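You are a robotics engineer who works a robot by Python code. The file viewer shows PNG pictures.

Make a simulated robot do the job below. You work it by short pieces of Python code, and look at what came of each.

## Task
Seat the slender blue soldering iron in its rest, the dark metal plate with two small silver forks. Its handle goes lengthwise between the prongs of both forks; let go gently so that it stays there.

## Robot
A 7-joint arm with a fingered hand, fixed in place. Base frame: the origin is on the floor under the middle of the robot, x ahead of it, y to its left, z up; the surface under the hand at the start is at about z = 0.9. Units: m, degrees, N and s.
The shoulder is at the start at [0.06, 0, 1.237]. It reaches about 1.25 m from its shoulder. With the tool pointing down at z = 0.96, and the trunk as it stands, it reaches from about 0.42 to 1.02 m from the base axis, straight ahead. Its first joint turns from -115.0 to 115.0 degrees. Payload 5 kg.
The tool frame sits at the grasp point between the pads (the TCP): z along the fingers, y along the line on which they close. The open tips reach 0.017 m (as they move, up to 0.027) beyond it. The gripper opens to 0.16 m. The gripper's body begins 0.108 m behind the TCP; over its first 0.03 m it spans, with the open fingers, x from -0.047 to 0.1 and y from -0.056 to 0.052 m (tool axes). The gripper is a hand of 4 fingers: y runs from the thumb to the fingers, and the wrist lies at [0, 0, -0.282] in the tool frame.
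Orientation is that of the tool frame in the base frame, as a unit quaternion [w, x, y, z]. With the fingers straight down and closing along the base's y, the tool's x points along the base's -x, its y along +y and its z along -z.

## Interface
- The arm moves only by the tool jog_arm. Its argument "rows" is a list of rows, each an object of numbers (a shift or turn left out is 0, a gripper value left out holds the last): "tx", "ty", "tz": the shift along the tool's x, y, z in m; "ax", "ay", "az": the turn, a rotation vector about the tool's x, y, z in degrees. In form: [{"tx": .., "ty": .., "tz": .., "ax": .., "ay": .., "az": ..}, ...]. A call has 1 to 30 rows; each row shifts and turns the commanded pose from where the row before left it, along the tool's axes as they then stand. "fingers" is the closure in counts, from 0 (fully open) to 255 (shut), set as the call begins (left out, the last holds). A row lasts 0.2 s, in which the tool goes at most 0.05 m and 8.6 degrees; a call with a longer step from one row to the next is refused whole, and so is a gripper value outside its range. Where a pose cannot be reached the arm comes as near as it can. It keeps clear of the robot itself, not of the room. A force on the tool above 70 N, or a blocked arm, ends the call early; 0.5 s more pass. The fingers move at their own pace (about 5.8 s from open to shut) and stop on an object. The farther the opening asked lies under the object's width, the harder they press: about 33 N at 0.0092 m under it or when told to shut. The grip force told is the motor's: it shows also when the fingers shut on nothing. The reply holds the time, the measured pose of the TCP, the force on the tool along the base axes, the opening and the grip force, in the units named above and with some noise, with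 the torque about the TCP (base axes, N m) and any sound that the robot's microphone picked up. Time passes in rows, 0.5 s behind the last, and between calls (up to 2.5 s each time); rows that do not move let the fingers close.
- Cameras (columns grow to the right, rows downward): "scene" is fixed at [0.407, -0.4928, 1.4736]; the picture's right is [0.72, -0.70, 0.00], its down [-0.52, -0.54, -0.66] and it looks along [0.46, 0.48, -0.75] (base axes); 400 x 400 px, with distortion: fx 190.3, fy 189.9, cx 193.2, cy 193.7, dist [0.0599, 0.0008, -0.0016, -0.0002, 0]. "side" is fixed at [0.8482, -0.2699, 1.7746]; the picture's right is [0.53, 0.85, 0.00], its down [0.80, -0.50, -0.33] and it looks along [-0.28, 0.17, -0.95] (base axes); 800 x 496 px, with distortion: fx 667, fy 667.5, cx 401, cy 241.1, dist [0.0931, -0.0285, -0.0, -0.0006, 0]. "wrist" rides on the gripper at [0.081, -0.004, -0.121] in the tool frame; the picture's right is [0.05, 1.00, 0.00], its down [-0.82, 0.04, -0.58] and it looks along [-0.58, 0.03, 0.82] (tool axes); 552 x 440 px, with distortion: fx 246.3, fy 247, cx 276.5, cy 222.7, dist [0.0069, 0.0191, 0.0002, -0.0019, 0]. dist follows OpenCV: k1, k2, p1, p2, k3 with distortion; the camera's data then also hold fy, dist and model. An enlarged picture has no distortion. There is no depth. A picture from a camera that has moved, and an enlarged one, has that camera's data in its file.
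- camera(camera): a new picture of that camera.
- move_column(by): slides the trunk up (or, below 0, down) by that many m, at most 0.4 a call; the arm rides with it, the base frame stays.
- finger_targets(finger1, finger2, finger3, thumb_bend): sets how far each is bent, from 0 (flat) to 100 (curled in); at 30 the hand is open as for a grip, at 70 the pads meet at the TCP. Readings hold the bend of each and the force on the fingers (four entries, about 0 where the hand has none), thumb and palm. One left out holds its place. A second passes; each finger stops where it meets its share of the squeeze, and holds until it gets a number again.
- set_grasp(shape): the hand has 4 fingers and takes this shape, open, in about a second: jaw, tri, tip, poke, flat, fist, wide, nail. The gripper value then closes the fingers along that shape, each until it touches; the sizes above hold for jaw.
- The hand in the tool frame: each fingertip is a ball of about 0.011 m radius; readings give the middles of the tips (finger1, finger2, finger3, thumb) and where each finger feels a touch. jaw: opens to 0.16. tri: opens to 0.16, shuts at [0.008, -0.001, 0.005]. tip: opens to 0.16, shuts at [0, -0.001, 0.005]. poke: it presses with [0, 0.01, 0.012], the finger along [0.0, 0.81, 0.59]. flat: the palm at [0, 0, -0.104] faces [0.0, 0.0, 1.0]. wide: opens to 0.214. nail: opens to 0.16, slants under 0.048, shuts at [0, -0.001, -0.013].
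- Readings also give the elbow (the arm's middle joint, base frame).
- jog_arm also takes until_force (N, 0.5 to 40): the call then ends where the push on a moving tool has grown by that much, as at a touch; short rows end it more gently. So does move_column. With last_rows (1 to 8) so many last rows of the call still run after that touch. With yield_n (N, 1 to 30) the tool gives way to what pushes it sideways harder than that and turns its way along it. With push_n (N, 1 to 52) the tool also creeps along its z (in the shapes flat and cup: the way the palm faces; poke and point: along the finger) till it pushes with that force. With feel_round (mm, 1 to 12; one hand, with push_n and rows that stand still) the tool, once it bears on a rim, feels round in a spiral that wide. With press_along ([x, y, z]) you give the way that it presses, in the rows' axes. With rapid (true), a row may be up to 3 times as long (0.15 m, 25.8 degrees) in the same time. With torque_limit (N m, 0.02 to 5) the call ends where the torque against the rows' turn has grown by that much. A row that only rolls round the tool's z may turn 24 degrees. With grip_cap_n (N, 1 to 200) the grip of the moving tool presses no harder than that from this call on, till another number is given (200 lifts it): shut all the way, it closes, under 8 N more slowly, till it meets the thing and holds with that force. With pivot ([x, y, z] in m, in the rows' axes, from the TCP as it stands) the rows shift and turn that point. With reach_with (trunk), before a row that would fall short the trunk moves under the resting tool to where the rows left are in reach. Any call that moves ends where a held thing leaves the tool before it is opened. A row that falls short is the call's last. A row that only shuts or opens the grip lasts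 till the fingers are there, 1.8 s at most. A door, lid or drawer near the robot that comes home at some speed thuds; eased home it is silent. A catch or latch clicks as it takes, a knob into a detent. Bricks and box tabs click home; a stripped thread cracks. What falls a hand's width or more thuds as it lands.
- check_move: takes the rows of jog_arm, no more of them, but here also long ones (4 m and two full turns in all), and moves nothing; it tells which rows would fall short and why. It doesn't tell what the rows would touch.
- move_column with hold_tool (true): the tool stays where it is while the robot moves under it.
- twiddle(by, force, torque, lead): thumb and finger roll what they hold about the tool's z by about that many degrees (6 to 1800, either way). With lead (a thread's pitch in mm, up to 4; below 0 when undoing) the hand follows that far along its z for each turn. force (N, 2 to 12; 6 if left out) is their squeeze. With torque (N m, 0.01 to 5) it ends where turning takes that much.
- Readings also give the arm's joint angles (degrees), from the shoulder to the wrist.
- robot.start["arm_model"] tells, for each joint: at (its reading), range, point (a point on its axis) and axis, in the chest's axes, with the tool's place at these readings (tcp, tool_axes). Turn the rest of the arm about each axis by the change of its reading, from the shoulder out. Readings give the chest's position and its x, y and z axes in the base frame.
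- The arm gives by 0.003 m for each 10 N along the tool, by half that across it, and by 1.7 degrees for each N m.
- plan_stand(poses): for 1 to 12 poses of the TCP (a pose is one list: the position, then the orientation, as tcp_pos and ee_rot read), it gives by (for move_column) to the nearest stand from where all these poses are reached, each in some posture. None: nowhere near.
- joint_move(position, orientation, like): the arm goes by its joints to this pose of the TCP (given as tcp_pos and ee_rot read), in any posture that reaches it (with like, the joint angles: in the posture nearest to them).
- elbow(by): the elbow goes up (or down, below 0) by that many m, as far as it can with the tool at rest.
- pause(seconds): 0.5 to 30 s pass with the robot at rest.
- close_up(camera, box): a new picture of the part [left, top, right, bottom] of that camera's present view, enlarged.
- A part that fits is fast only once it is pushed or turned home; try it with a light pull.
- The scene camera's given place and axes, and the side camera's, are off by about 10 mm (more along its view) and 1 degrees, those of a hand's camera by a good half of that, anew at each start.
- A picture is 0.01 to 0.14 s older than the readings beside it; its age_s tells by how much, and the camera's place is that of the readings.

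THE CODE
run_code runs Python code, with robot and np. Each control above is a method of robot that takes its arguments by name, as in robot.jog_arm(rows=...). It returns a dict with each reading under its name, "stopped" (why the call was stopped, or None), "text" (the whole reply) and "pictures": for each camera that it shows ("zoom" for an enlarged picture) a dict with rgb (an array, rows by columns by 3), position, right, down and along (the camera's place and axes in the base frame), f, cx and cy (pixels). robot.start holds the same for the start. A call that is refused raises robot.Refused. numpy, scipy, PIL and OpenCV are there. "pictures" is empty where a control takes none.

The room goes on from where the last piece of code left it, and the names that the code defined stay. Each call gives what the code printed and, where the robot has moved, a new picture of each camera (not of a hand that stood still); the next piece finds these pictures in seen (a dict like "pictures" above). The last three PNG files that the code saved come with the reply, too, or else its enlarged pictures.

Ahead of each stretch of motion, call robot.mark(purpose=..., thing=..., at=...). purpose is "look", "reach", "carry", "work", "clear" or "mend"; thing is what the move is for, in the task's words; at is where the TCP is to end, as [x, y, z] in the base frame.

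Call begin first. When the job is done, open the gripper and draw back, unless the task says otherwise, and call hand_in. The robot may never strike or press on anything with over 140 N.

Request:
begin()

```text
The code runs in /workdir/runs/start0.
time: 0.0
tcp_pos: [0.6479, -0.1242, 1.1535]
ee_rot: [0.0, 0.0, 1.0, 0.0]
wrist_force: [-0.1, 0.9, -0.9]
torque: [-0.03, 0.04, -0.01]
opening: 0.16
gripper_force: 0.1
shape: jaw
bend: [30.0, 30.0, 30.0, 30.0]
finger forces: [0.0, 0.0, 0.0, 0.0, 0.0, 0.1]
fingertips: [[0.03, 0.0899, 0.0077], [0.0004, 0.0904, 0.0076], [-0.0302, 0.09, 0.0063], [0.0004, -0.0928, 0.0045]]
joint angles: [20.8, 20.7, 10.8, 108.2, -4.9, 51.6, -97.6]
elbow: [0.2657, -0.0703, 1.6884]
trunk travel left (down, up): [-0.592, 0.398]
chest position: [0.0001, -0.0004, 1.2386]
chest axes: [[1.0, -0.0002, -0.0001], [0.0002, 1.0, 0.0], [0.0001, 0.0, 1.0]]
at 0 s; pictures: scene, wrist, side
```

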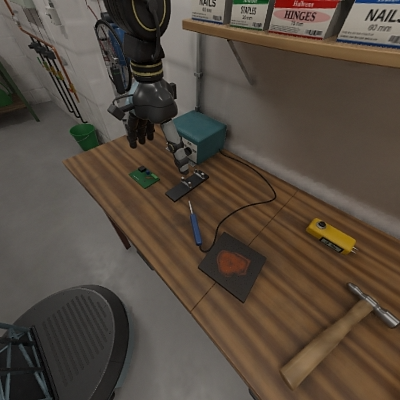

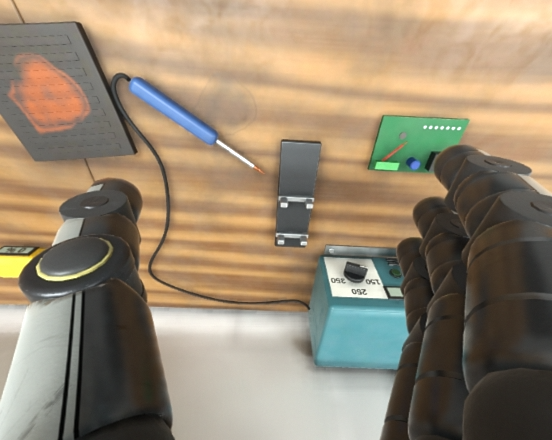

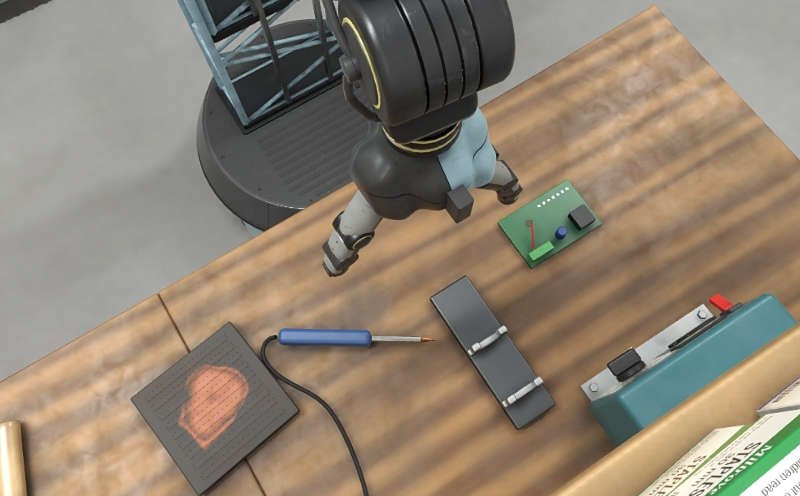

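```python
import numpy as np, cv2
from PIL import Image
print(robot.start.keys())
P=robot.start['pictures']
for k,v in P.items():
    print(k,{a:(b if a!='rgb' else b.shape) for a,b in v.items()})
print(robot.start['arm_model'])
z1=robot.close_up(camera='side',box=[420,265,570,440])
z2=robot.close_up(camera='side',box=[250,280,450,404])
z3=robot.close_up(camera='wrist',box=[235,130,360,255])
for z in (z1,z2,z3):
    print({a:(b if a!='rgb' else b.shape) for a,b in z['pictures']['zoom'].items()})
```

```text
dict_keys(['stopped', 'text', 'time', 'tcp_pos', 'ee_rot', 'wrist_force', 'torque', 'opening', 'gripper_force', 'shape', 'bend', 'finger forces', 'fingertips', 'joint angles', 'elbow', 'trunk travel left (down, up)', 'chest position', 'chest axes', 'pictures', 'arm_model'])
scene {'position': array([ 0.407 , -0.4928,  1.4736]), 'right': array([ 0.7178, -0.6962,  0.    ]), 'down': array([-0.521 , -0.5372, -0.6632]), 'along': array([ 0.4617,  0.4761, -0.7484]), 'f': 190.3, 'cx': 193.2, 'cy': 193.7, 'fy': 189.9, 'dist': array([ 0.0599,  0.0008, -0.0016, -0.0002,  0.    ]), 'model': 'radial', 'age_s': 0.08, 'rgb': (400, 400, 3)}
wrist {'position': array([ 0.5672, -0.1295,  1.2769]), 'right': array([-0.052 ,  0.9987, -0.0017]), 'down': array([0.8151, 0.0435, 0.5776]), 'along': array([ 0.5769,  0.0286, -0.8163]), 'f': 246.3, 'cx': 276.5, 'cy': 222.7, 'fy': 247.0, 'dist': array([ 0.0069,  0.0191,  0.0002, -0.0019,  0.    ]), 'model': 'radial', 'age_s': 0.022, 'rgb': (440, 552, 3)}
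side {'position': array([ 0.8482, -0.2699,  1.7746]), 'right': array([0.5282, 0.8491, 0.    ]), 'down': array([ 0.803 , -0.4995, -0.325 ]), 'along': array([-0.276 ,  0.1717, -0.9457]), 'f': 667.0, 'cx': 401.0, 'cy': 241.1, 'fy': 667.5, 'dist': array([ 0.0931, -0.0285, -0.    , -0.0006,  0.    ]), 'model': 'radial', 'age_s': 0.073, 'rgb': (496, 800, 3)}
{'at': [20.8, 20.69, 10.8, 108.16, -4.87, 51.58, -97.65], 'range': [[-112.0, 112.0], [-18.0, 155.0], [-147.0, 147.0], [2.0, 147.0], [-164.0, 164.0], [-115.0, 115.0], [-172.0, 172.0]], 'point': [[0.0599, 0.0, -0.0999], [0.0599, 0.0, 0.0001], [0.1094, -0.0188, 0.1402], [0.2648, -0.0692, 0.4521], [0.4053, -0.0918, 0.3942], [0.6486, -0.1245, 0.1995], [0.6486, -0.1245, 0.1295]], 'axis': [[0.0001, 0.0, -1.0], [0.3551, 0.9348, 0.0], [0.3303, -0.1255, 0.9355], [0.1849, 0.9805, 0.0663], [0.7766, -0.1045, -0.6213], [0.1331, 0.9911, -0.0003], [0.0001, -0.0003, -1.0]], 'slides': [False, False, False, False, False, False, False], 'tcp': [0.6487, -0.1246, -0.0822], 'tool_axes': [[-1.0, 0.0, -0.0001], [0.0, 1.0, -0.0003], [0.0001, -0.0003, -1.0]]}
{'position': array([ 0.8482, -0.2699,  1.7746]), 'right': array([0.5282, 0.8491, 0.    ]), 'down': array([ 0.803 , -0.4995, -0.325 ]), 'along': array([-0.276 ,  0.1717, -0.9457]), 'f': 1919.1, 'cx': 130.9, 'cy': -68.3, 'age_s': 0.073, 'rgb': (499, 800, 3)}
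{'position': array([ 0.8482, -0.2699,  1.7746]), 'right': array([0.5282, 0.8491, 0.    ]), 'down': array([ 0.803 , -0.4995, -0.325 ]), 'along': array([-0.276 ,  0.1717, -0.9457]), 'f': 2679.4, 'cx': 603.3, 'cy': -153.3, 'age_s': 0.073, 'rgb': (499, 800, 3)}
{'position': array([ 0.5672, -0.1295,  1.2769]), 'right': array([-0.052 ,  0.9987, -0.0017]), 'down': array([0.8151, 0.0435, 0.5776]), 'along': array([ 0.5769,  0.0286, -0.8163]), 'f': 875.7, 'cx': 201.1, 'cy': 328.2, 'age_s': 0.022, 'rgb': (443, 552, 3)}
at 0 s; pictures: 002_zoom.png, 003_zoom.png, 004_zoom.png
```

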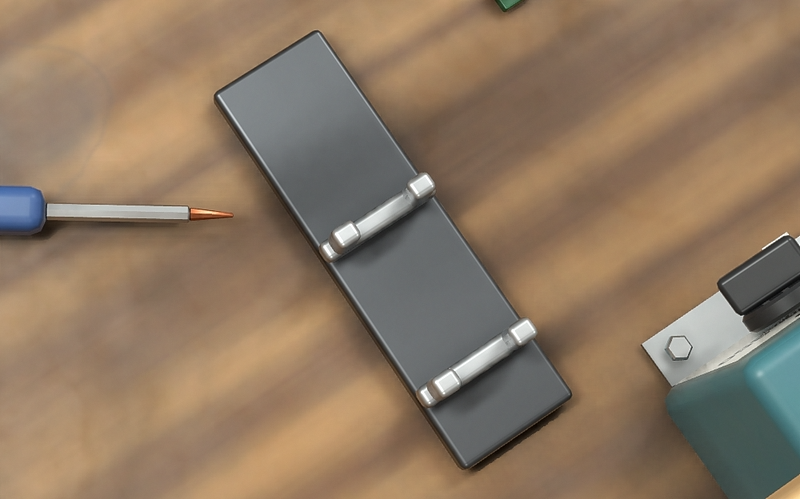

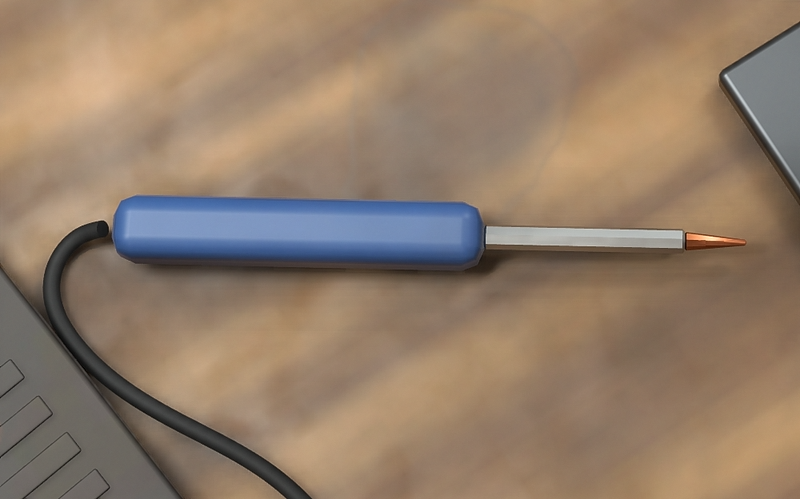

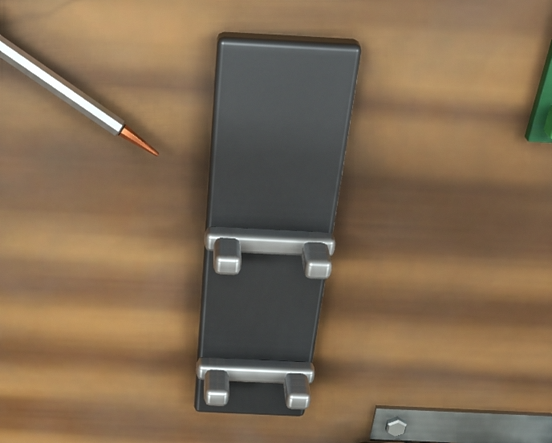

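```python
z4=robot.close_up(camera='scene',box=[155,155,225,225])
z5=robot.close_up(camera='scene',box=[165,190,235,260])
z6=robot.close_up(camera='wrist',box=[110,60,275,192])
for z in (z4,z5,z6):
    print({a:(b if a!='rgb' else b.shape) for a,b in z['pictures']['zoom'].items()})
```

```text
{'position': array([ 0.407 , -0.4928,  1.4736]), 'right': array([ 0.7178, -0.6962,  0.    ]), 'down': array([-0.521 , -0.5372, -0.6632]), 'along': array([ 0.4617,  0.4761, -0.7484]), 'f': 1087.7, 'cx': 218.0, 'cy': 220.7, 'age_s': 0.08, 'rgb': (400, 400, 3)}
{'position': array([ 0.407 , -0.4928,  1.4736]), 'right': array([ 0.7178, -0.6962,  0.    ]), 'down': array([-0.521 , -0.5372, -0.6632]), 'along': array([ 0.4617,  0.4761, -0.7484]), 'f': 1089.0, 'cx': 161.2, 'cy': 21.4, 'age_s': 0.08, 'rgb': (400, 400, 3)}
{'position': array([ 0.5672, -0.1295,  1.2769]), 'right': array([-0.052 ,  0.9987, -0.0017]), 'down': array([0.8151, 0.0435, 0.5776]), 'along': array([ 0.5769,  0.0286, -0.8163]), 'f': 832.2, 'cx': 556.2, 'cy': 544.9, 'age_s': 0.022, 'rgb': (443, 552, 3)}
at 0 s; pictures: 005_zoom.png, 006_zoom.png, 007_zoom.png
```

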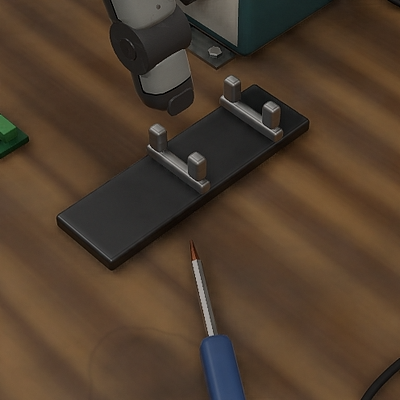

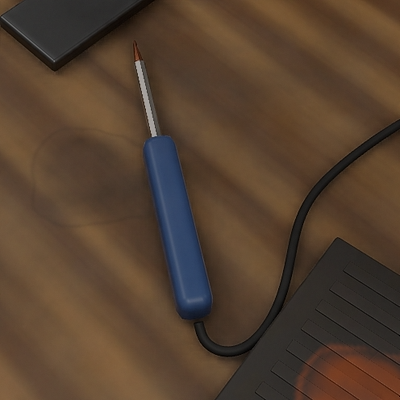

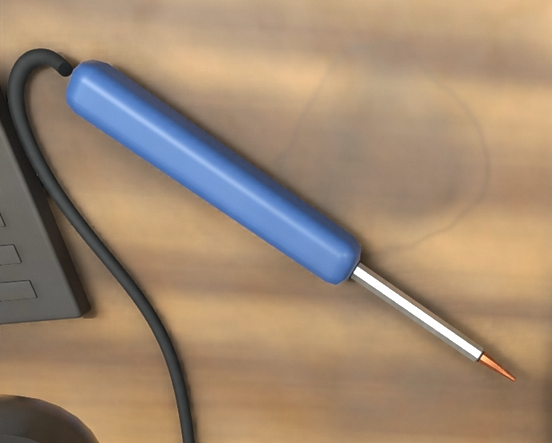

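```python
Z={i:z['pictures']['zoom'] for i,z in zip(range(1,7),(z1,z2,z3,z4,z5,z6))}
def ray(c,uv):
    u,v=uv
    if 'dist' in c:
        K=np.array([[c['f'],0,c['cx']],[0,c['fy'],c['cy']],[0,0,1]])
        x,y=cv2.undistortPoints(np.array([[[u,v]]],float),K,np.array(c['dist']))[0,0]
    else:
        x=(u-c['cx'])/c['f'];y=(v-c['cy'])/c['f']
    d=c['along']+x*c['right']+y*c['down']
    return np.array(c['position']),d/np.linalg.norm(d)
def proj(c,p):
    q=np.array(p)-c['position']
    x,y=q@c['right']/(q@c['along']),q@c['down']/(q@c['along'])
    if 'dist' in c:
        k1,k2,p1,p2,k3=c['dist'];r2=x*x+y*y;s=1+k1*r2+k2*r2*r2
        x,y=x*s+2*p1*x*y+p2*(r2+2*x*x),y*s+p1*(r2+2*y*y)+2*p2*x*y
    return np.array([c['cx']+c['f']*x,c['cy']+c.get('fy',c['f'])*y])
def tri(obs):
    A=np.zeros((3,3));b=np.zeros(3);R=[]
    for c,uv in obs:
        o,d=ray(c,uv);M=np.eye(3)-np.outer(d,d);A+=M;b+=M@o;R.append((o,M))
    p=np.linalg.solve(A,b)
    return p,[round(float(np.linalg.norm(M@(p-o)))*1000,1) for o,M in R]
def onz(c,uv,z):
    o,d=ray(c,uv);return o+d*(z-o[2])/d[2]
np.set_printoptions(precision=4,suppress=True)
pts={
'tip':[(Z[2],(747,242)),(Z[6],(516,380)),(Z[5],(135,40))],
'cone':[(Z[2],(685,240)),(Z[6],(480,356)),(Z[5],(139,61))],
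'neck':[(Z[2],(485,237)),(Z[6],(355,269)),(Z[5],(157,139))],
'rear':[(Z[2],(113,229)),(Z[6],(73,74)),(Z[5],(197,316))],
'p_near_R':[(Z[1],(346,234)),(Z[3],(226,264)),(Z[4],(197,157))],
'p_near_L':[(Z[1],(423,183)),(Z[3],(318,268)),(Z[4],(157,129))],
'p_far_R':[(Z[1],(447,382)),(Z[3],(215,395)),(Z[4],(271,106))],
'p_far_L':[(Z[1],(524,330)),(Z[3],(297,398)),(Z[4],(232,80))],
'c_near_R':[(Z[1],(215,95)),(Z[3],(219,36)),(Z[4],(111,263))],
'c_near_L':[(Z[1],(319,30)),(Z[3],(360,42)),(Z[4],(56,217))],
'c_far_R':[(Z[1],(464,469)),(Z[3],(195,410)),(Z[4],(310,121))],
'c_far_L':[(Z[1],(572,396)),(Z[3],(303,415)),(Z[4],(254,84))],
}
for k,o in pts.items():
    print(k,*tri(o),'| side+wrist',tri(o[:2])[0],'| wrist+scene',tri(o[1:])[0],'| side+scene',tri([o[0],o[2]])[0])
```

```text
tip [ 0.7321 -0.1403  0.9108] [6.0, 0.6, 6.1] | side+wrist [ 0.7351 -0.1423  0.9018] | wrist+scene [ 0.7261 -0.1401  0.9198] | side+scene [ 0.7323 -0.1401  0.9109]
cone [ 0.7207 -0.157   0.9122] [6.5, 0.9, 6.5] | side+wrist [ 0.7238 -0.1595  0.9017] | wrist+scene [ 0.7144 -0.1565  0.9218] | side+scene [ 0.7211 -0.1566  0.9122]
neck [ 0.6849 -0.2113  0.9119] [7.1, 2.0, 6.7] | side+wrist [ 0.6873 -0.2154  0.8975] | wrist+scene [ 0.679  -0.2095  0.9214] | side+scene [ 0.6859 -0.2109  0.9122]
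rear [ 0.6175 -0.3127  0.9114] [7.8, 3.7, 6.6] | side+wrist [ 0.6176 -0.3201  0.8953] | wrist+scene [ 0.6126 -0.3092  0.9203] | side+scene [ 0.6195 -0.3119  0.9101]
p_near_R [ 0.7689 -0.1079  0.9412] [6.0, 0.6, 6.4] | side+wrist [ 0.7724 -0.1097  0.9345] | wrist+scene [ 0.7608 -0.109   0.9515] | side+scene [ 0.769  -0.1073  0.9406]
p_near_L [ 0.7684 -0.0667  0.9405] [5.4, 0.7, 6.0] | side+wrist [ 0.7715 -0.0681  0.9358] | wrist+scene [ 0.7608 -0.0689  0.9506] | side+scene [ 0.7683 -0.0661  0.9395]
p_far_R [ 0.8438 -0.1073  0.9413] [5.7, 1.6, 7.1] | side+wrist [ 0.8479 -0.1095  0.9369] | wrist+scene [ 0.8321 -0.1096  0.9536] | side+scene [ 0.8443 -0.1057  0.939 ]
p_far_L [ 0.8437 -0.0667  0.9408] [5.3, 1.4, 6.6] | side+wrist [ 0.8473 -0.0685  0.9372] | wrist+scene [ 0.8322 -0.0703  0.9531] | side+scene [ 0.8439 -0.0653  0.9387]
c_near_R [ 0.6796 -0.1167  0.9084] [6.5, 1.4, 6.0] | side+wrist [ 0.6818 -0.1179  0.8948] | wrist+scene [ 0.6743 -0.117   0.9179] | side+scene [ 0.6802 -0.1169  0.9093]
c_near_L [ 0.679  -0.058   0.9079] [6.5, 1.3, 5.7] | side+wrist [ 0.681  -0.0578  0.8955] | wrist+scene [ 0.6739 -0.0593  0.9173] | side+scene [ 0.6795 -0.0587  0.9092]
c_far_R [ 0.8784 -0.1163  0.9113] [5.6, 1.9, 7.1] | side+wrist [ 0.8823 -0.1186  0.9087] | wrist+scene [ 0.8674 -0.1177  0.9225] | side+scene [ 0.8788 -0.1147  0.9079]
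c_far_L [ 0.8781 -0.0576  0.9115] [6.0, 2.1, 7.3] | side+wrist [ 0.8819 -0.0597  0.9096] | wrist+scene [ 0.8665 -0.0606  0.9235] | side+scene [ 0.8782 -0.0562  0.908 ]
at 0 s; pictures: none, as the robot has not moved
```

```python
from scipy.spatial.transform import Rotation as Rot, Slerp
from scipy.optimize import least_squares
def Rq(q): return Rot.from_quat([q[1],q[2],q[3],q[0]]).as_matrix()
def tag(c,name,r=None):
    c['name']=name
    if r is not None: c['tcp']=np.array(r['tcp_pos']);c['R']=Rq(r['ee_rot'])
    return c
for i,n in zip(range(1,7),['side','side','wrist','scene','scene','wrist']): tag(Z[i],n,robot.start)
for n in P: tag(P[n],n,robot.start)
CAM={'side':0,'scene':1,'wrist':2}
def corr(c,x):
    e=x[6*CAM[c['name']]:][:6]
    M=np.c_[c['right'],c['down'],c['along']]
    M2=M@Rot.from_rotvec(e[3:]).as_matrix()
    d={k:v for k,v in c.items()}
    d['position']=c['position']+M@e[:3];d['right'],d['down'],d['along']=M2.T
    return d
level=[['tip','cone','neck','rear'],['p_near_R','p_near_L','p_far_R','p_far_L'],['c_near_R','c_near_L','c_far_R','c_far_L']]
def bundle(pts,level):
    names=list(pts)
    x0=np.r_[np.zeros(18),np.concatenate([tri(pts[k])[0] for k in names])]
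    sig=np.r_[[.007,.007,.012],[.012]*3,[.007,.007,.012],[.012]*3,[.004,.004,.006],[.007]*3]
    def res(x):
        r=[x[:18]/sig];X=dict(zip(names,x[18:].reshape(-1,3)));cc={}
        for k in names:
            for c,uv in pts[k]:
                if id(c) not in cc: cc[id(c)]=corr(c,x)
                s=3.0 if k in('rear','neck') or k.startswith('c_') else 1.5
                r.append((proj(cc[id(c)],X[k])-uv)/s)
        for g in level:
            zz=np.array([X[k][2] for k in g]);r.append((zz-zz.mean())/0.0005)
        return np.concatenate(r)
    s=least_squares(res,x0,x_scale=0.01,loss='soft_l1')
    cov=np.linalg.inv(s.jac.T@s.jac);sd=np.sqrt(np.diag(cov))
    X=dict(zip(names,s.x[18:].reshape(-1,3)))
    for k,e in zip(names,sd[18:].reshape(-1,3)):
        print(k,X[k],'+-',(e*1000).round(1),[np.round(proj(corr(c,s.x),X[k])-uv,1).tolist() for c,uv in pts[k]])
    print(s.x[:18].reshape(3,6),s.cost)
    return s.x[:18],X
cal,X=bundle(pts,level)
d=X['tip']-X['rear'];print('iron yaw',np.degrees(np.arctan2(d[1],d[0])))
# shelf front edge: planes through side and scene cameras
def plane(c,a,b):
    o,d1=ray(c,a);_,d2=ray(c,b);n=np.cross(d1,d2);return n/np.linalg.norm(n),o
n1,o1=plane(corr(P['side'],cal),(548,494),(798,329));n2,o2=plane(corr(P['scene'],cal),(184,20),(398,52))
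for y in(-0.3,-0.1):
    print('shelf edge',np.linalg.solve(np.array([n1,n2,[0,1,0]]),[n1@o1,n2@o2,y]))
def Ryaw(a):
    a=np.radians(a);return np.array([[np.cos(a),np.sin(a),0],[np.sin(a),-np.cos(a),0],[0,0,-1]]).T
def rows_from(poses,p0,R0):
    rows=[]
    for p,R in poses:
        t=R0.T@(p-p0);a=np.degrees(Rot.from_matrix(R0.T@R).as_rotvec())
        rows.append(dict(tx=float(t[0]),ty=float(t[1]),tz=float(t[2]),ax=float(a[0]),ay=float(a[1]),az=float(a[2])));p0,R0=p,R
    return rows
def ease(n,ramp=0.25):
    t=(np.arange(n)+.5)/n;v=np.minimum(1,np.minimum(t,1-t)/ramp);v=np.sin(v*np.pi/2);return np.cumsum(v)/v.sum()
def line(p0,R0,p1,R1,n,ramp=.25):
    sl=Slerp([0,1],Rot.from_matrix([R0,R1]))
    return rows_from([(p0+(p1-p0)*s,sl(min(s,1)).as_matrix()) for s in ease(n,ramp)],p0,R0)
yaw=np.degrees(np.arctan2(d[1],d[0]));u=d/np.linalg.norm(d)
g=(X['neck']+X['rear'])/2+0.004*u
p0=np.array(robot.start['tcp_pos']);R0=Rq(robot.start['ee_rot'])
hover=np.r_[g[:2],0.995]
rows=line(p0,R0,hover,Ryaw(yaw),22)
print(hover,max(abs(r['az']) for r in rows))
print(robot.check_move(rows=rows+[dict(tz=0.075)])['text'])
```

```text
tip [ 0.7282 -0.1407  0.9178] +- [5.7 4.3 9.8] [[0.2, 0.1], [-0.8, -0.2], [-0.7, -0.6]]
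cone [ 0.7172 -0.1571  0.9179] +- [5.6 4.3 9.8] [[0.7, 0.2], [-0.3, -0.8], [0.2, 0.5]]
neck [ 0.6816 -0.2108  0.9178] +- [5.2 4.2 9.8] [[0.6, -0.5], [-0.7, 0.3], [0.3, 0.6]]
rear [ 0.6146 -0.311   0.9177] +- [4.9 4.8 9.8] [[-0.9, -1.2], [-0.2, 1.1], [0.2, -0.9]]
p_near_R [ 0.7652 -0.1086  0.9464] +- [6.1 4.5 9.3] [[0.2, 0.0], [0.1, 0.0], [0.1, 0.6]]
p_near_L [ 0.7648 -0.0679  0.9464] +- [6.1 4.8 9.3] [[-0.5, 0.6], [0.6, -0.1], [-0.2, -0.3]]
p_far_R [ 0.8395 -0.1083  0.9463] +- [7.1 4.6 9.3] [[-0.2, -0.1], [0.4, 0.1], [0.6, 0.1]]
p_far_L [ 0.8394 -0.0682  0.9463] +- [7.1 4.9 9.3] [[-0.6, -0.0], [0.5, 0.6], [0.0, -0.1]]
c_near_R [ 0.6764 -0.1173  0.9158] +- [ 5.3  4.5 10.1] [[-1.0, -0.7], [0.1, 1.2], [-0.4, -0.0]]
c_near_L [ 0.6759 -0.0595  0.9157] +- [ 5.4  5.  10.1] [[-1.5, -1.2], [0.2, 2.3], [-0.6, 0.1]]
c_far_R [ 0.8737 -0.1172  0.9158] +- [ 7.8  4.8 10.1] [[1.2, 0.5], [-0.9, -2.8], [0.1, -0.6]]
c_far_L [ 0.8738 -0.0591  0.9158] +- [ 7.9  5.3 10.1] [[1.6, -0.2], [-1.3, -2.6], [0.8, -0.3]]
[[ 0.     -0.0022  0.0025  0.0091  0.0013  0.0087]
 [ 0.0008  0.0003 -0.0047  0.0004  0.004   0.004 ]
 [ 0.      0.0004  0.0014  0.0024  0.001  -0.0054]] 4.62461563514301
iron yaw 56.29335263563896
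shelf edge [ 0.8915 -0.3     1.3832]
shelf edge [ 0.8956 -0.1     1.3827]
[ 0.6503 -0.2576  0.995 ] 6.862422103281937
every row is in reach
fingertips at the last pose, as now bent (base frame): [[0.743, -0.283, 0.914], [0.726, -0.308, 0.914], [0.709, -0.333, 0.914], [0.575, -0.207, 0.917]]
at 0 s; pictures: scene, wrist, side
```

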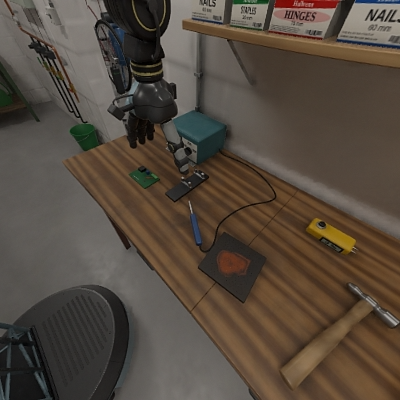

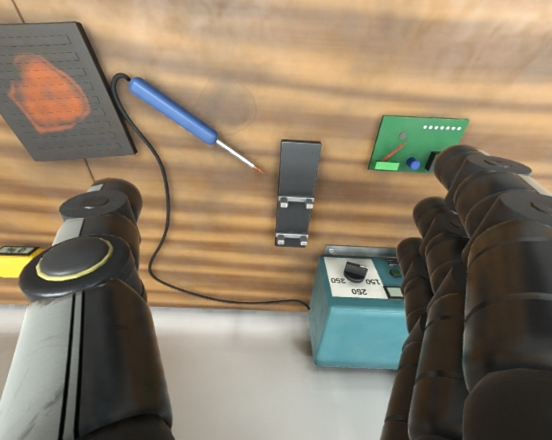

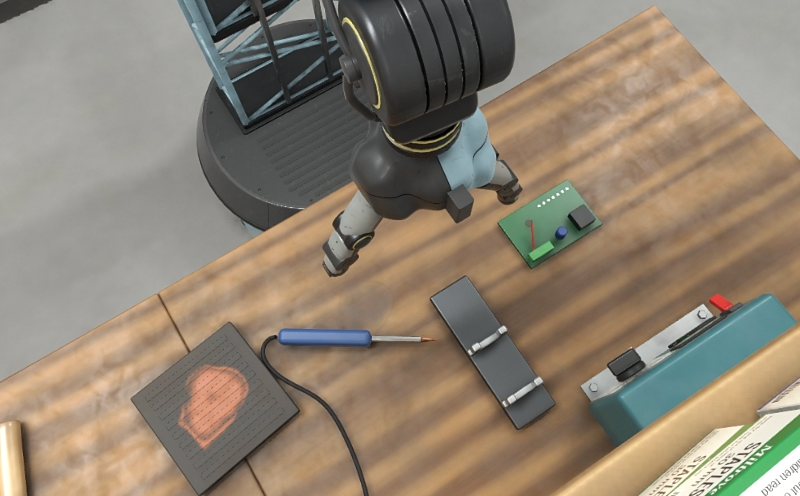

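```python
robot.mark(purpose='reach',thing='blue soldering iron',at=[float(g[0]),float(g[1]),0.925])
r=robot.set_grasp(shape='tip')
print(r['fingertips'])
r=robot.jog_arm(rows=rows,fingers=175)
print(r['text'])
rh=r
```

```text
[[0.0305, 0.1217, -0.012], [0.0004, 0.0904, 0.0076], [-0.0303, 0.1224, -0.0116], [0.0002, -0.0931, 0.0042]]
time: 5.8
tcp_pos: [0.651, -0.2575, 0.9958]
ee_rot: [0.0, 0.881, 0.473, 0.0]
wrist_force: [-0.3, 0.2, 0.1]
torque: [0.01, 0.01, 0.01]
opening: 0.0517
gripper_force: 0.0
shape: tip
bend: [2.0, 57.0, 2.0, 57.0]
finger forces: [0.1, 0.0, 0.1, 0.0, 0.0, 0.1]
fingertips: [[0.0296, 0.1251, -0.0153], [-0.0007, 0.0363, 0.0058], [-0.0294, 0.1253, -0.015], [-0.0003, -0.0382, 0.0044]]
joint angles: [10.6, 37.1, -16.9, 106.3, 16.3, 38.9, -3.4]
elbow: [0.3853, -0.0762, 1.6108]
joints allow a turn about the tool's z of: [210.0, -230.0]
trunk travel left (down, up): [-0.592, 0.398]
chest position: [0.0001, -0.0003, 1.2386]
chest axes: [[1.0, 0.0, -0.0001], [0.0, 1.0, -0.0001], [0.0001, 0.0001, 1.0]]
at 6 s; pictures: scene, wrist, side
```

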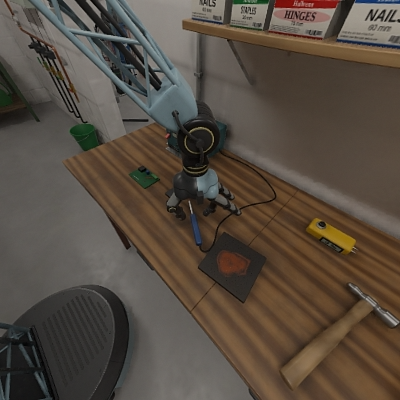

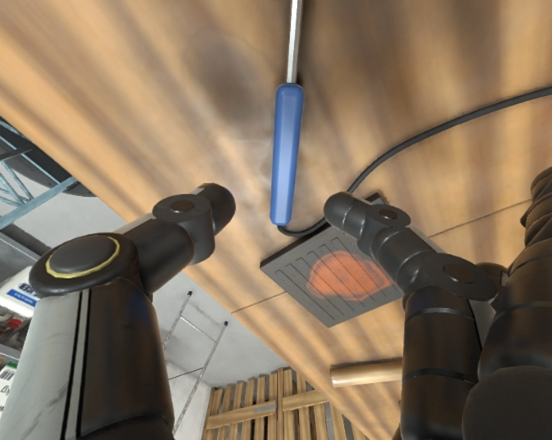

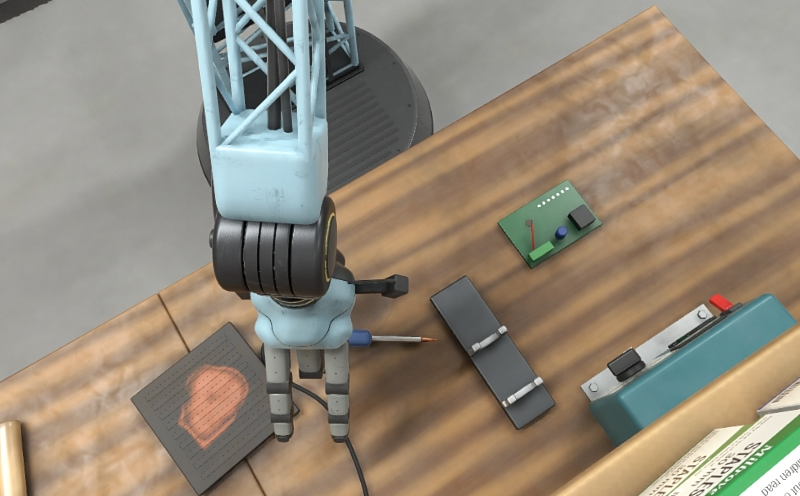

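```python
W2=tag(seen['wrist'],'wrist',rh)
Z[7]=tag(robot.close_up(camera='wrist',box=[180,70,400,246])['pictures']['zoom'],'wrist',rh)
Z[8]=tag(robot.close_up(camera='wrist',box=[240,180,440,340])['pictures']['zoom'],'wrist',rh)
Z[9]=tag(robot.close_up(camera='scene',box=[160,180,290,310])['pictures']['zoom'],'scene',rh)
for k in('neck','rear'): print(k,proj(corr(Z[7],cal),X[k]))
print({a:b for a,b in Z[7].items() if a!='rgb'})
```

```text
neck [249.6774  50.3407]
rear [229.5585 391.9527]
{'position': array([ 0.6927, -0.1881,  1.1175]), 'right': array([ 0.8601, -0.5102,  0.    ]), 'down': array([-0.4167, -0.7024,  0.577 ]), 'along': array([-0.2944, -0.4963, -0.8168]), 'f': 619.3, 'cx': 241.5, 'cy': 382.6, 'age_s': 0.032, 'name': 'wrist', 'tcp': array([ 0.651 , -0.2575,  0.9958]), 'R': array([[ 0.5525,  0.8335,  0.    ],
       [ 0.8335, -0.5525,  0.    ],
       [ 0.    ,  0.    , -1.    ]])}
at 6 s; pictures: 013_zoom.png, 014_zoom.png, 015_zoom.png
```

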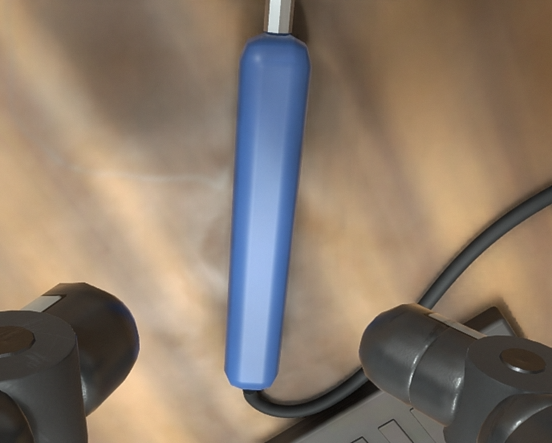

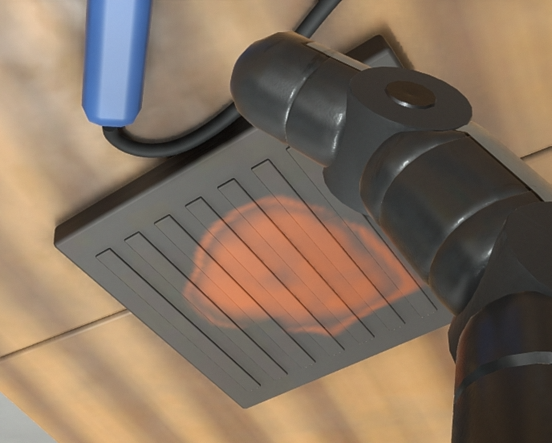

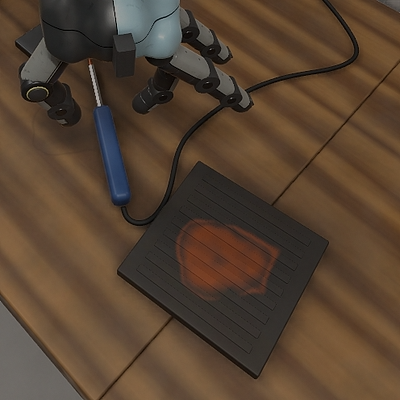

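```python
for t in ([0,0.0365,0.0058],[0,-0.0382,0.0044]):
    print(proj(Z[7],Z[7]['tcp']+Z[7]['R']@t),proj(corr(Z[7],cal),Z[7]['tcp']+Z[7]['R']@t))
def crop(c,box,s,marks=()):
    im=Image.fromarray(np.array(c['rgb'],np.uint8)).crop(box).resize(((box[2]-box[0])*s,(box[3]-box[1])*s),Image.BICUBIC);a=np.array(im)
    for u_,v_ in marks: cv2.drawMarker(a,(int((u_-box[0]+.5)*s),int((v_-box[1]+.5)*s)),(255,0,0),cv2.MARKER_CROSS,9,1)
    return a
pts['neck']=pts['neck'][:3]+[(Z[7],(279,36))]
pts['rear']=[(Z[2],(113,229)),(Z[6],(76,76)),(Z[5],(197,314)),(Z[7],(250,379))]
pts['c_m1']=[(Z[8],(55,243)),(Z[9],(117,271)),(P['side'],(230,321.5)),(P['wrist'],(77.5,21))]
pts['c_m2']=[(Z[8],(381,35)),(Z[9],(199,161)),(P['side'],(299,411)),(P['wrist'],(135.5,153))]
pts['c_m3']=[(Z[8],(246,407)),(Z[9],(256,377)),(P['side'],(131,399))]
pts['c_m4']=[(Z[9],(329,242)),(P['side'],(198,495)),(P['wrist'],(33,160.5))]
tiles=[]
for k in('c_m1','c_m2','neck','rear'):
    tiles.append(np.hstack([crop(c,(int(uv[0])-15,int(uv[1])-15,int(uv[0])+15,int(uv[1])+15),7,[uv]) for c,uv in pts[k]]))
Image.fromarray(np.vstack(tiles)).save('t.png')
level=level[:3]+[['c_m1','c_m2','c_m3','c_m4']]
cal,X=bundle(pts,level)
a=np.array(Z[7]['rgb'],np.uint8).copy()
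for t in ([0,0.0365,0.0058],[0,-0.0382,0.0044]):
    q=proj(corr(Z[7],cal),Z[7]['tcp']+Z[7]['R']@t);print(q);cv2.circle(a,tuple(int(round(v)) for v in q),46,(255,0,0),1)
Image.fromarray(a).resize((1104,886)).save('t2.png')
```

```text
[388.2499 358.3137] [388.9626 358.5763]
[ 80.6006 348.4584] [ 78.4732 346.901 ]
tip [ 0.7333 -0.1433  0.9114] +- [1.6 1.1 8.7] [[0.2, 0.1], [-0.8, -0.2], [-0.7, -0.6]]
cone [ 0.7221 -0.1598  0.9115] +- [1.4 1.  8.7] [[0.6, 0.2], [-0.2, -0.7], [0.2, 0.5]]
neck [ 0.6862 -0.2142  0.9114] +- [1.2 1.1 8.7] [[-0.2, -0.2], [-1.0, 0.4], [0.5, 0.9], [-0.4, -0.9]]
rear [ 0.619  -0.3144  0.9113] +- [1.4 2.3 8.7] [[0.6, -1.0], [-0.4, 0.9], [-0.1, 0.1], [0.3, 1.2]]
p_near_R [ 0.7704 -0.1109  0.9405] +- [2.1 1.4 8.7] [[0.2, 0.1], [0.1, -0.1], [0.2, 0.6]]
p_near_L [ 0.77   -0.0699  0.9404] +- [2.1 1.8 8.7] [[-0.4, 0.6], [0.5, -0.3], [-0.1, -0.5]]
p_far_R [ 0.8453 -0.1107  0.9404] +- [3.  1.8 8.7] [[-0.3, -0.1], [0.6, 0.3], [0.5, 0.2]]
p_far_L [ 0.8452 -0.0703  0.9403] +- [3.  2.1 8.7] [[-0.7, 0.0], [0.6, 0.7], [-0.0, -0.1]]
c_near_R [ 0.681  -0.1197  0.9091] +- [1.4 1.4 9.2] [[-0.9, -0.9], [0.1, 1.2], [-0.3, -0.1]]
c_near_L [ 0.6806 -0.0613  0.9091] +- [1.7 1.9 9.2] [[-1.3, -1.6], [-0.1, 2.2], [-0.4, -0.1]]
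c_far_R [ 0.8799 -0.1196  0.9092] +- [3.6 2.2 9.2] [[1.2, 0.6], [-0.8, -2.5], [-0.1, -0.2]]
c_far_L [ 0.8801 -0.0611  0.9092] +- [3.7 2.6 9.2] [[1.6, -0.1], [-1.3, -2.5], [0.7, -0.2]]
c_m1 [ 0.5662 -0.3591  0.9097] +- [2.2 3.1 8.3] [[-0.6, -0.8], [0.2, -0.7], [-1.2, -0.1], [-2.0, 0.9]]
c_m2 [ 0.7135 -0.3341  0.9096] +- [2.  3.1 8.3] [[1.1, 3.0], [-3.2, -1.9], [2.2, -2.4], [2.0, 0.7]]
c_m3 [ 0.5877 -0.507   0.9098] +- [2.8 5.1 8.3] [[-1.4, -2.4], [2.3, -0.2], [-1.7, 0.4]]
c_m4 [ 0.7341 -0.4861  0.9098] +- [3.4 4.8 8.3] [[-0.4, 1.1], [-0.6, 1.0], [2.2, -0.4]]
[[ 0.0003 -0.0004  0.0009  0.0036  0.0012  0.0096]
 [ 0.0042  0.0011 -0.006  -0.0023  0.0069  0.0021]
 [-0.0026  0.003   0.0061  0.0064  0.0008 -0.0044]] 9.269507318660708
[405.1645 349.0628]
[ 84.9238 337.0597]
at 6 s; pictures: t.png, t2.png
```

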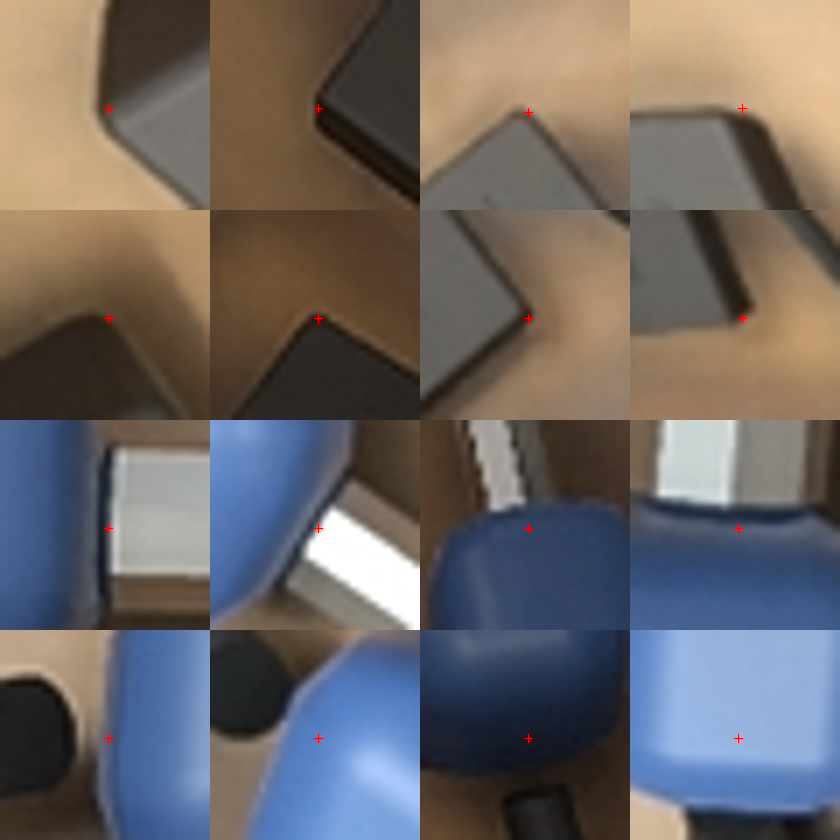

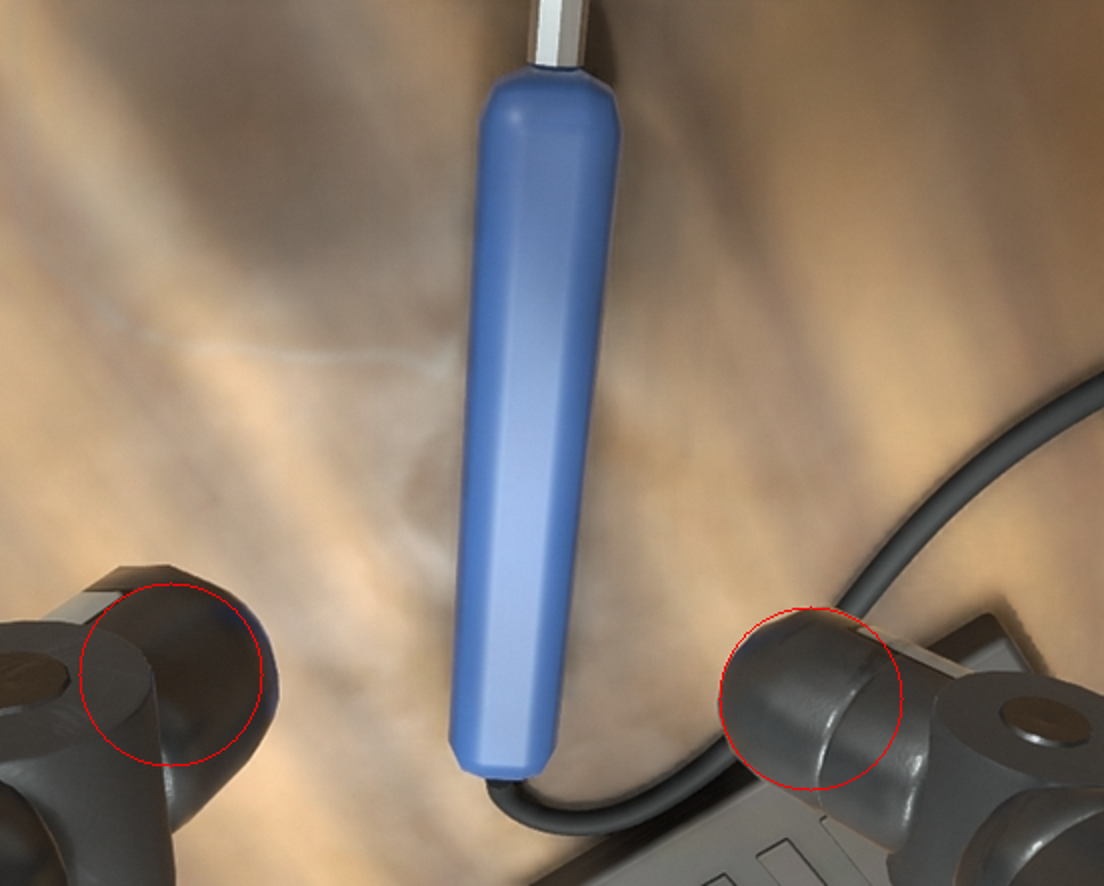

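```python
d=X['tip']-X['rear'];d[2]=0;u=d/np.linalg.norm(d);yaw=np.degrees(np.arctan2(u[1],u[0]))
g=(X['neck']+X['rear'])/2+0.004*u;g[2]=0.9180
print(g,yaw)
p0=np.array(rh['tcp_pos']);R0=Rq(rh['ee_rot']);R1=Ryaw(yaw)
sl=Slerp([0,1],Rot.from_matrix([R0,R1]))
poses=[]
for s in np.linspace(0,1,17)[1:]:
    k=min(1,s/0.5);p=p0+(g-p0)*np.array([k,k,s]);poses.append((p,sl(k).as_matrix()))
robot.mark(purpose='reach',thing='blue soldering iron',at=g.tolist())
r=robot.jog_arm(rows=rows_from(poses,p0,R0),fingers=190,until_force=4)
print(r['text']);rg=r
```

```text
[ 0.6548 -0.261   0.918 ] 56.265398771110235
time: 9.8
tcp_pos: [0.6535, -0.2617, 0.919]
ee_rot: [-0.001, 0.881, 0.473, -0.001]
wrist_force: [-0.4, 0.3, 1.0]
torque: [0.0, 0.02, -0.01]
opening: 0.0399
gripper_force: 0.0
shape: tip
bend: [1.0, 60.0, 1.0, 60.0]
finger forces: [0.0, 0.0, 0.0, 0.1, 1.0, 0.0]
fingertips: [[0.0301, 0.1244, -0.0137], [0.0004, 0.0311, 0.007], [-0.0294, 0.1253, -0.015], [-0.0003, -0.033, 0.0038]]
touch: [-, -, -, [0.0004, -0.0378, 0.019]]
joint angles: [13.0, 44.1, -14.1, 105.4, 18.3, 32.8, -5.2]
elbow: [0.4275, -0.0928, 1.564]
joints allow a turn about the tool's z of: [210.0, -230.0]
trunk travel left (down, up): [-0.592, 0.398]
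chest position: [0.0001, -0.0004, 1.2386]
chest axes: [[1.0, 0.0, -0.0001], [0.0, 1.0, 0.0], [0.0001, 0.0, 1.0]]
stopped in row 16: the force on the tool changed by as much as was asked; the commanded pose now lies on the row's line, as far along as the tool got
at 10 s; pictures: scene, wrist, side
```

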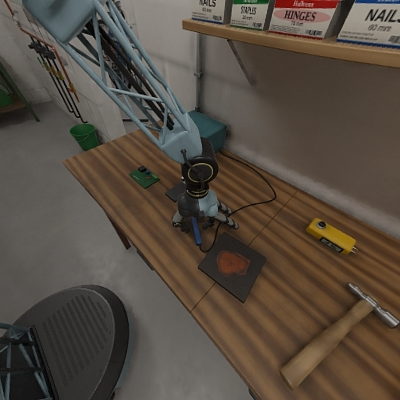

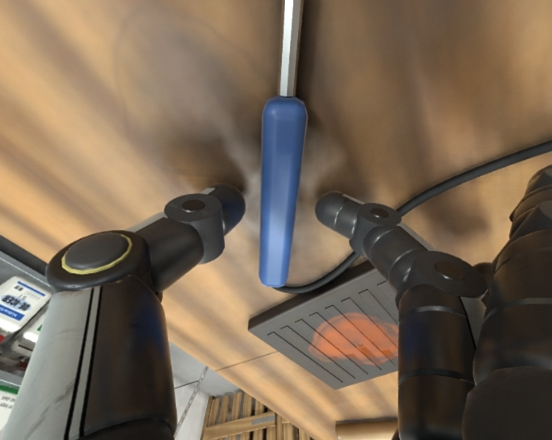

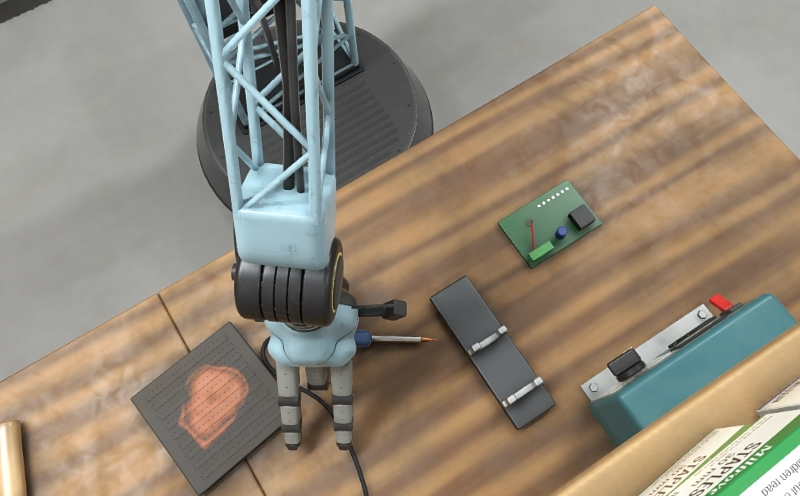

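```python
W3=tag(seen['wrist'],'wrist',rg)
r=robot.jog_arm(rows=[{}],fingers=255,grip_cap_n=16)
print(r['text']);rc=r
```

```text
time: 11.7
tcp_pos: [0.6532, -0.2614, 0.9188]
ee_rot: [-0.001, 0.881, 0.473, -0.001]
wrist_force: [-0.7, 1.0, 1.5]
mean force: [-0.86, 0.53, 1.94]
torque: [0.01, 0.09, 0.0]
opening: 0.0164
gripper_force: 15.9
shape: tip
bend: [16.0, 67.0, 15.0, 65.0]
finger forces: [0.0, 14.2, 0.1, 0.0, 16.2, 0.0]
fingertips: [[0.0297, 0.1066, 0.0001], [0.0001, 0.017, 0.006], [-0.0301, 0.1095, -0.0028], [-0.0002, -0.0213, 0.0037]]
touch: [-, [0.0006, 0.0098, 0.0065], -, [-0.0003, -0.0132, 0.0061]]
joint angles: [13.0, 44.1, -14.1, 105.4, 18.3, 32.8, -5.2]
elbow: [0.4275, -0.0928, 1.564]
joints allow a turn about the tool's z of: [210.0, -230.0]
trunk travel left (down, up): [-0.592, 0.398]
chest position: [-0.0, -0.0004, 1.2386]
chest axes: [[1.0, 0.0, 0.0], [0.0, 1.0, 0.0], [0.0, 0.0, 1.0]]
at 12 s; pictures: scene, wrist, side
```

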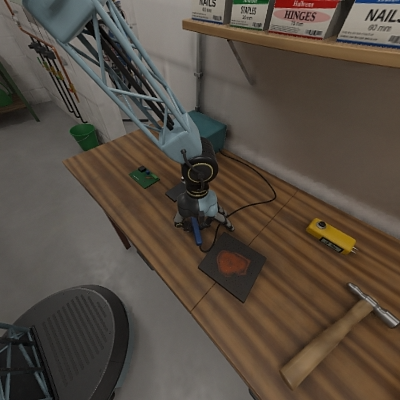

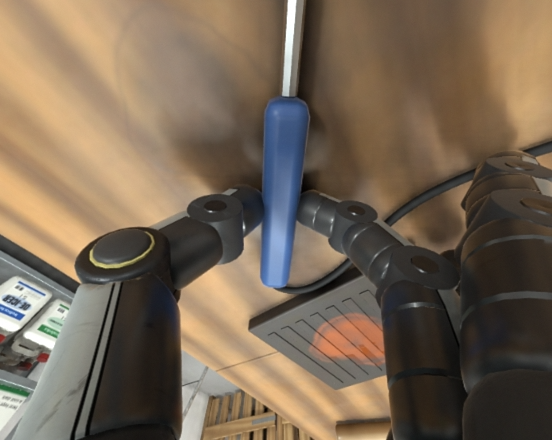

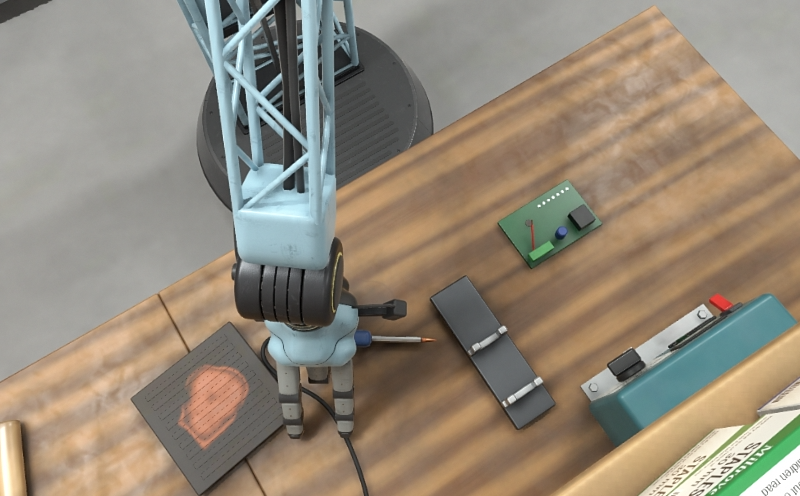

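```python
W4=tag(seen['wrist'],'wrist',rc)
fc=np.mean([X[k] for k in level[1]],axis=0);print(fc)
robot.mark(purpose='carry',thing='blue soldering iron',at=[float(fc[0]-0.003),float(fc[1]+0.002),0.937])
p0=np.array(rc['tcp_pos']);R0=Rq(rc['ee_rot'])
r=robot.jog_arm(rows=line(p0,R0,p0+[0,0,0.045],R0,6,ramp=.4))
print(r['text']);rl=r
```

```text
[ 0.8077 -0.0904  0.9404]
time: 13.4
tcp_pos: [0.6534, -0.2626, 0.9645]
ee_rot: [0.0, 0.881, 0.473, 0.0]
wrist_force: [-1.0, -0.6, -0.9]
torque: [0.0, -0.01, 0.01]
opening: 0.0165
gripper_force: 15.6
shape: tip
bend: [17.0, 67.0, 25.0, 65.0]
finger forces: [0.0, 14.7, 0.0, 0.0, 14.6, 0.0]
fingertips: [[0.0301, 0.1046, 0.0005], [0.0002, 0.0181, 0.0064], [-0.0297, 0.0971, 0.0037], [-0.0002, -0.0213, 0.0037]]
touch: [-, [0.0002, 0.01, 0.006], -, [-0.0012, -0.0103, 0.0037]]
joint angles: [11.9, 40.0, -15.5, 105.8, 16.9, 36.4, -4.1]
elbow: [0.402, -0.0826, 1.5919]
joints allow a turn about the tool's z of: [210.0, -230.0]
trunk travel left (down, up): [-0.592, 0.398]
chest position: [-0.0, -0.0004, 1.2386]
chest axes: [[1.0, 0.0, 0.0001], [0.0, 1.0, 0.0], [-0.0001, 0.0, 1.0]]
at 13 s; pictures: scene, wrist, side
```

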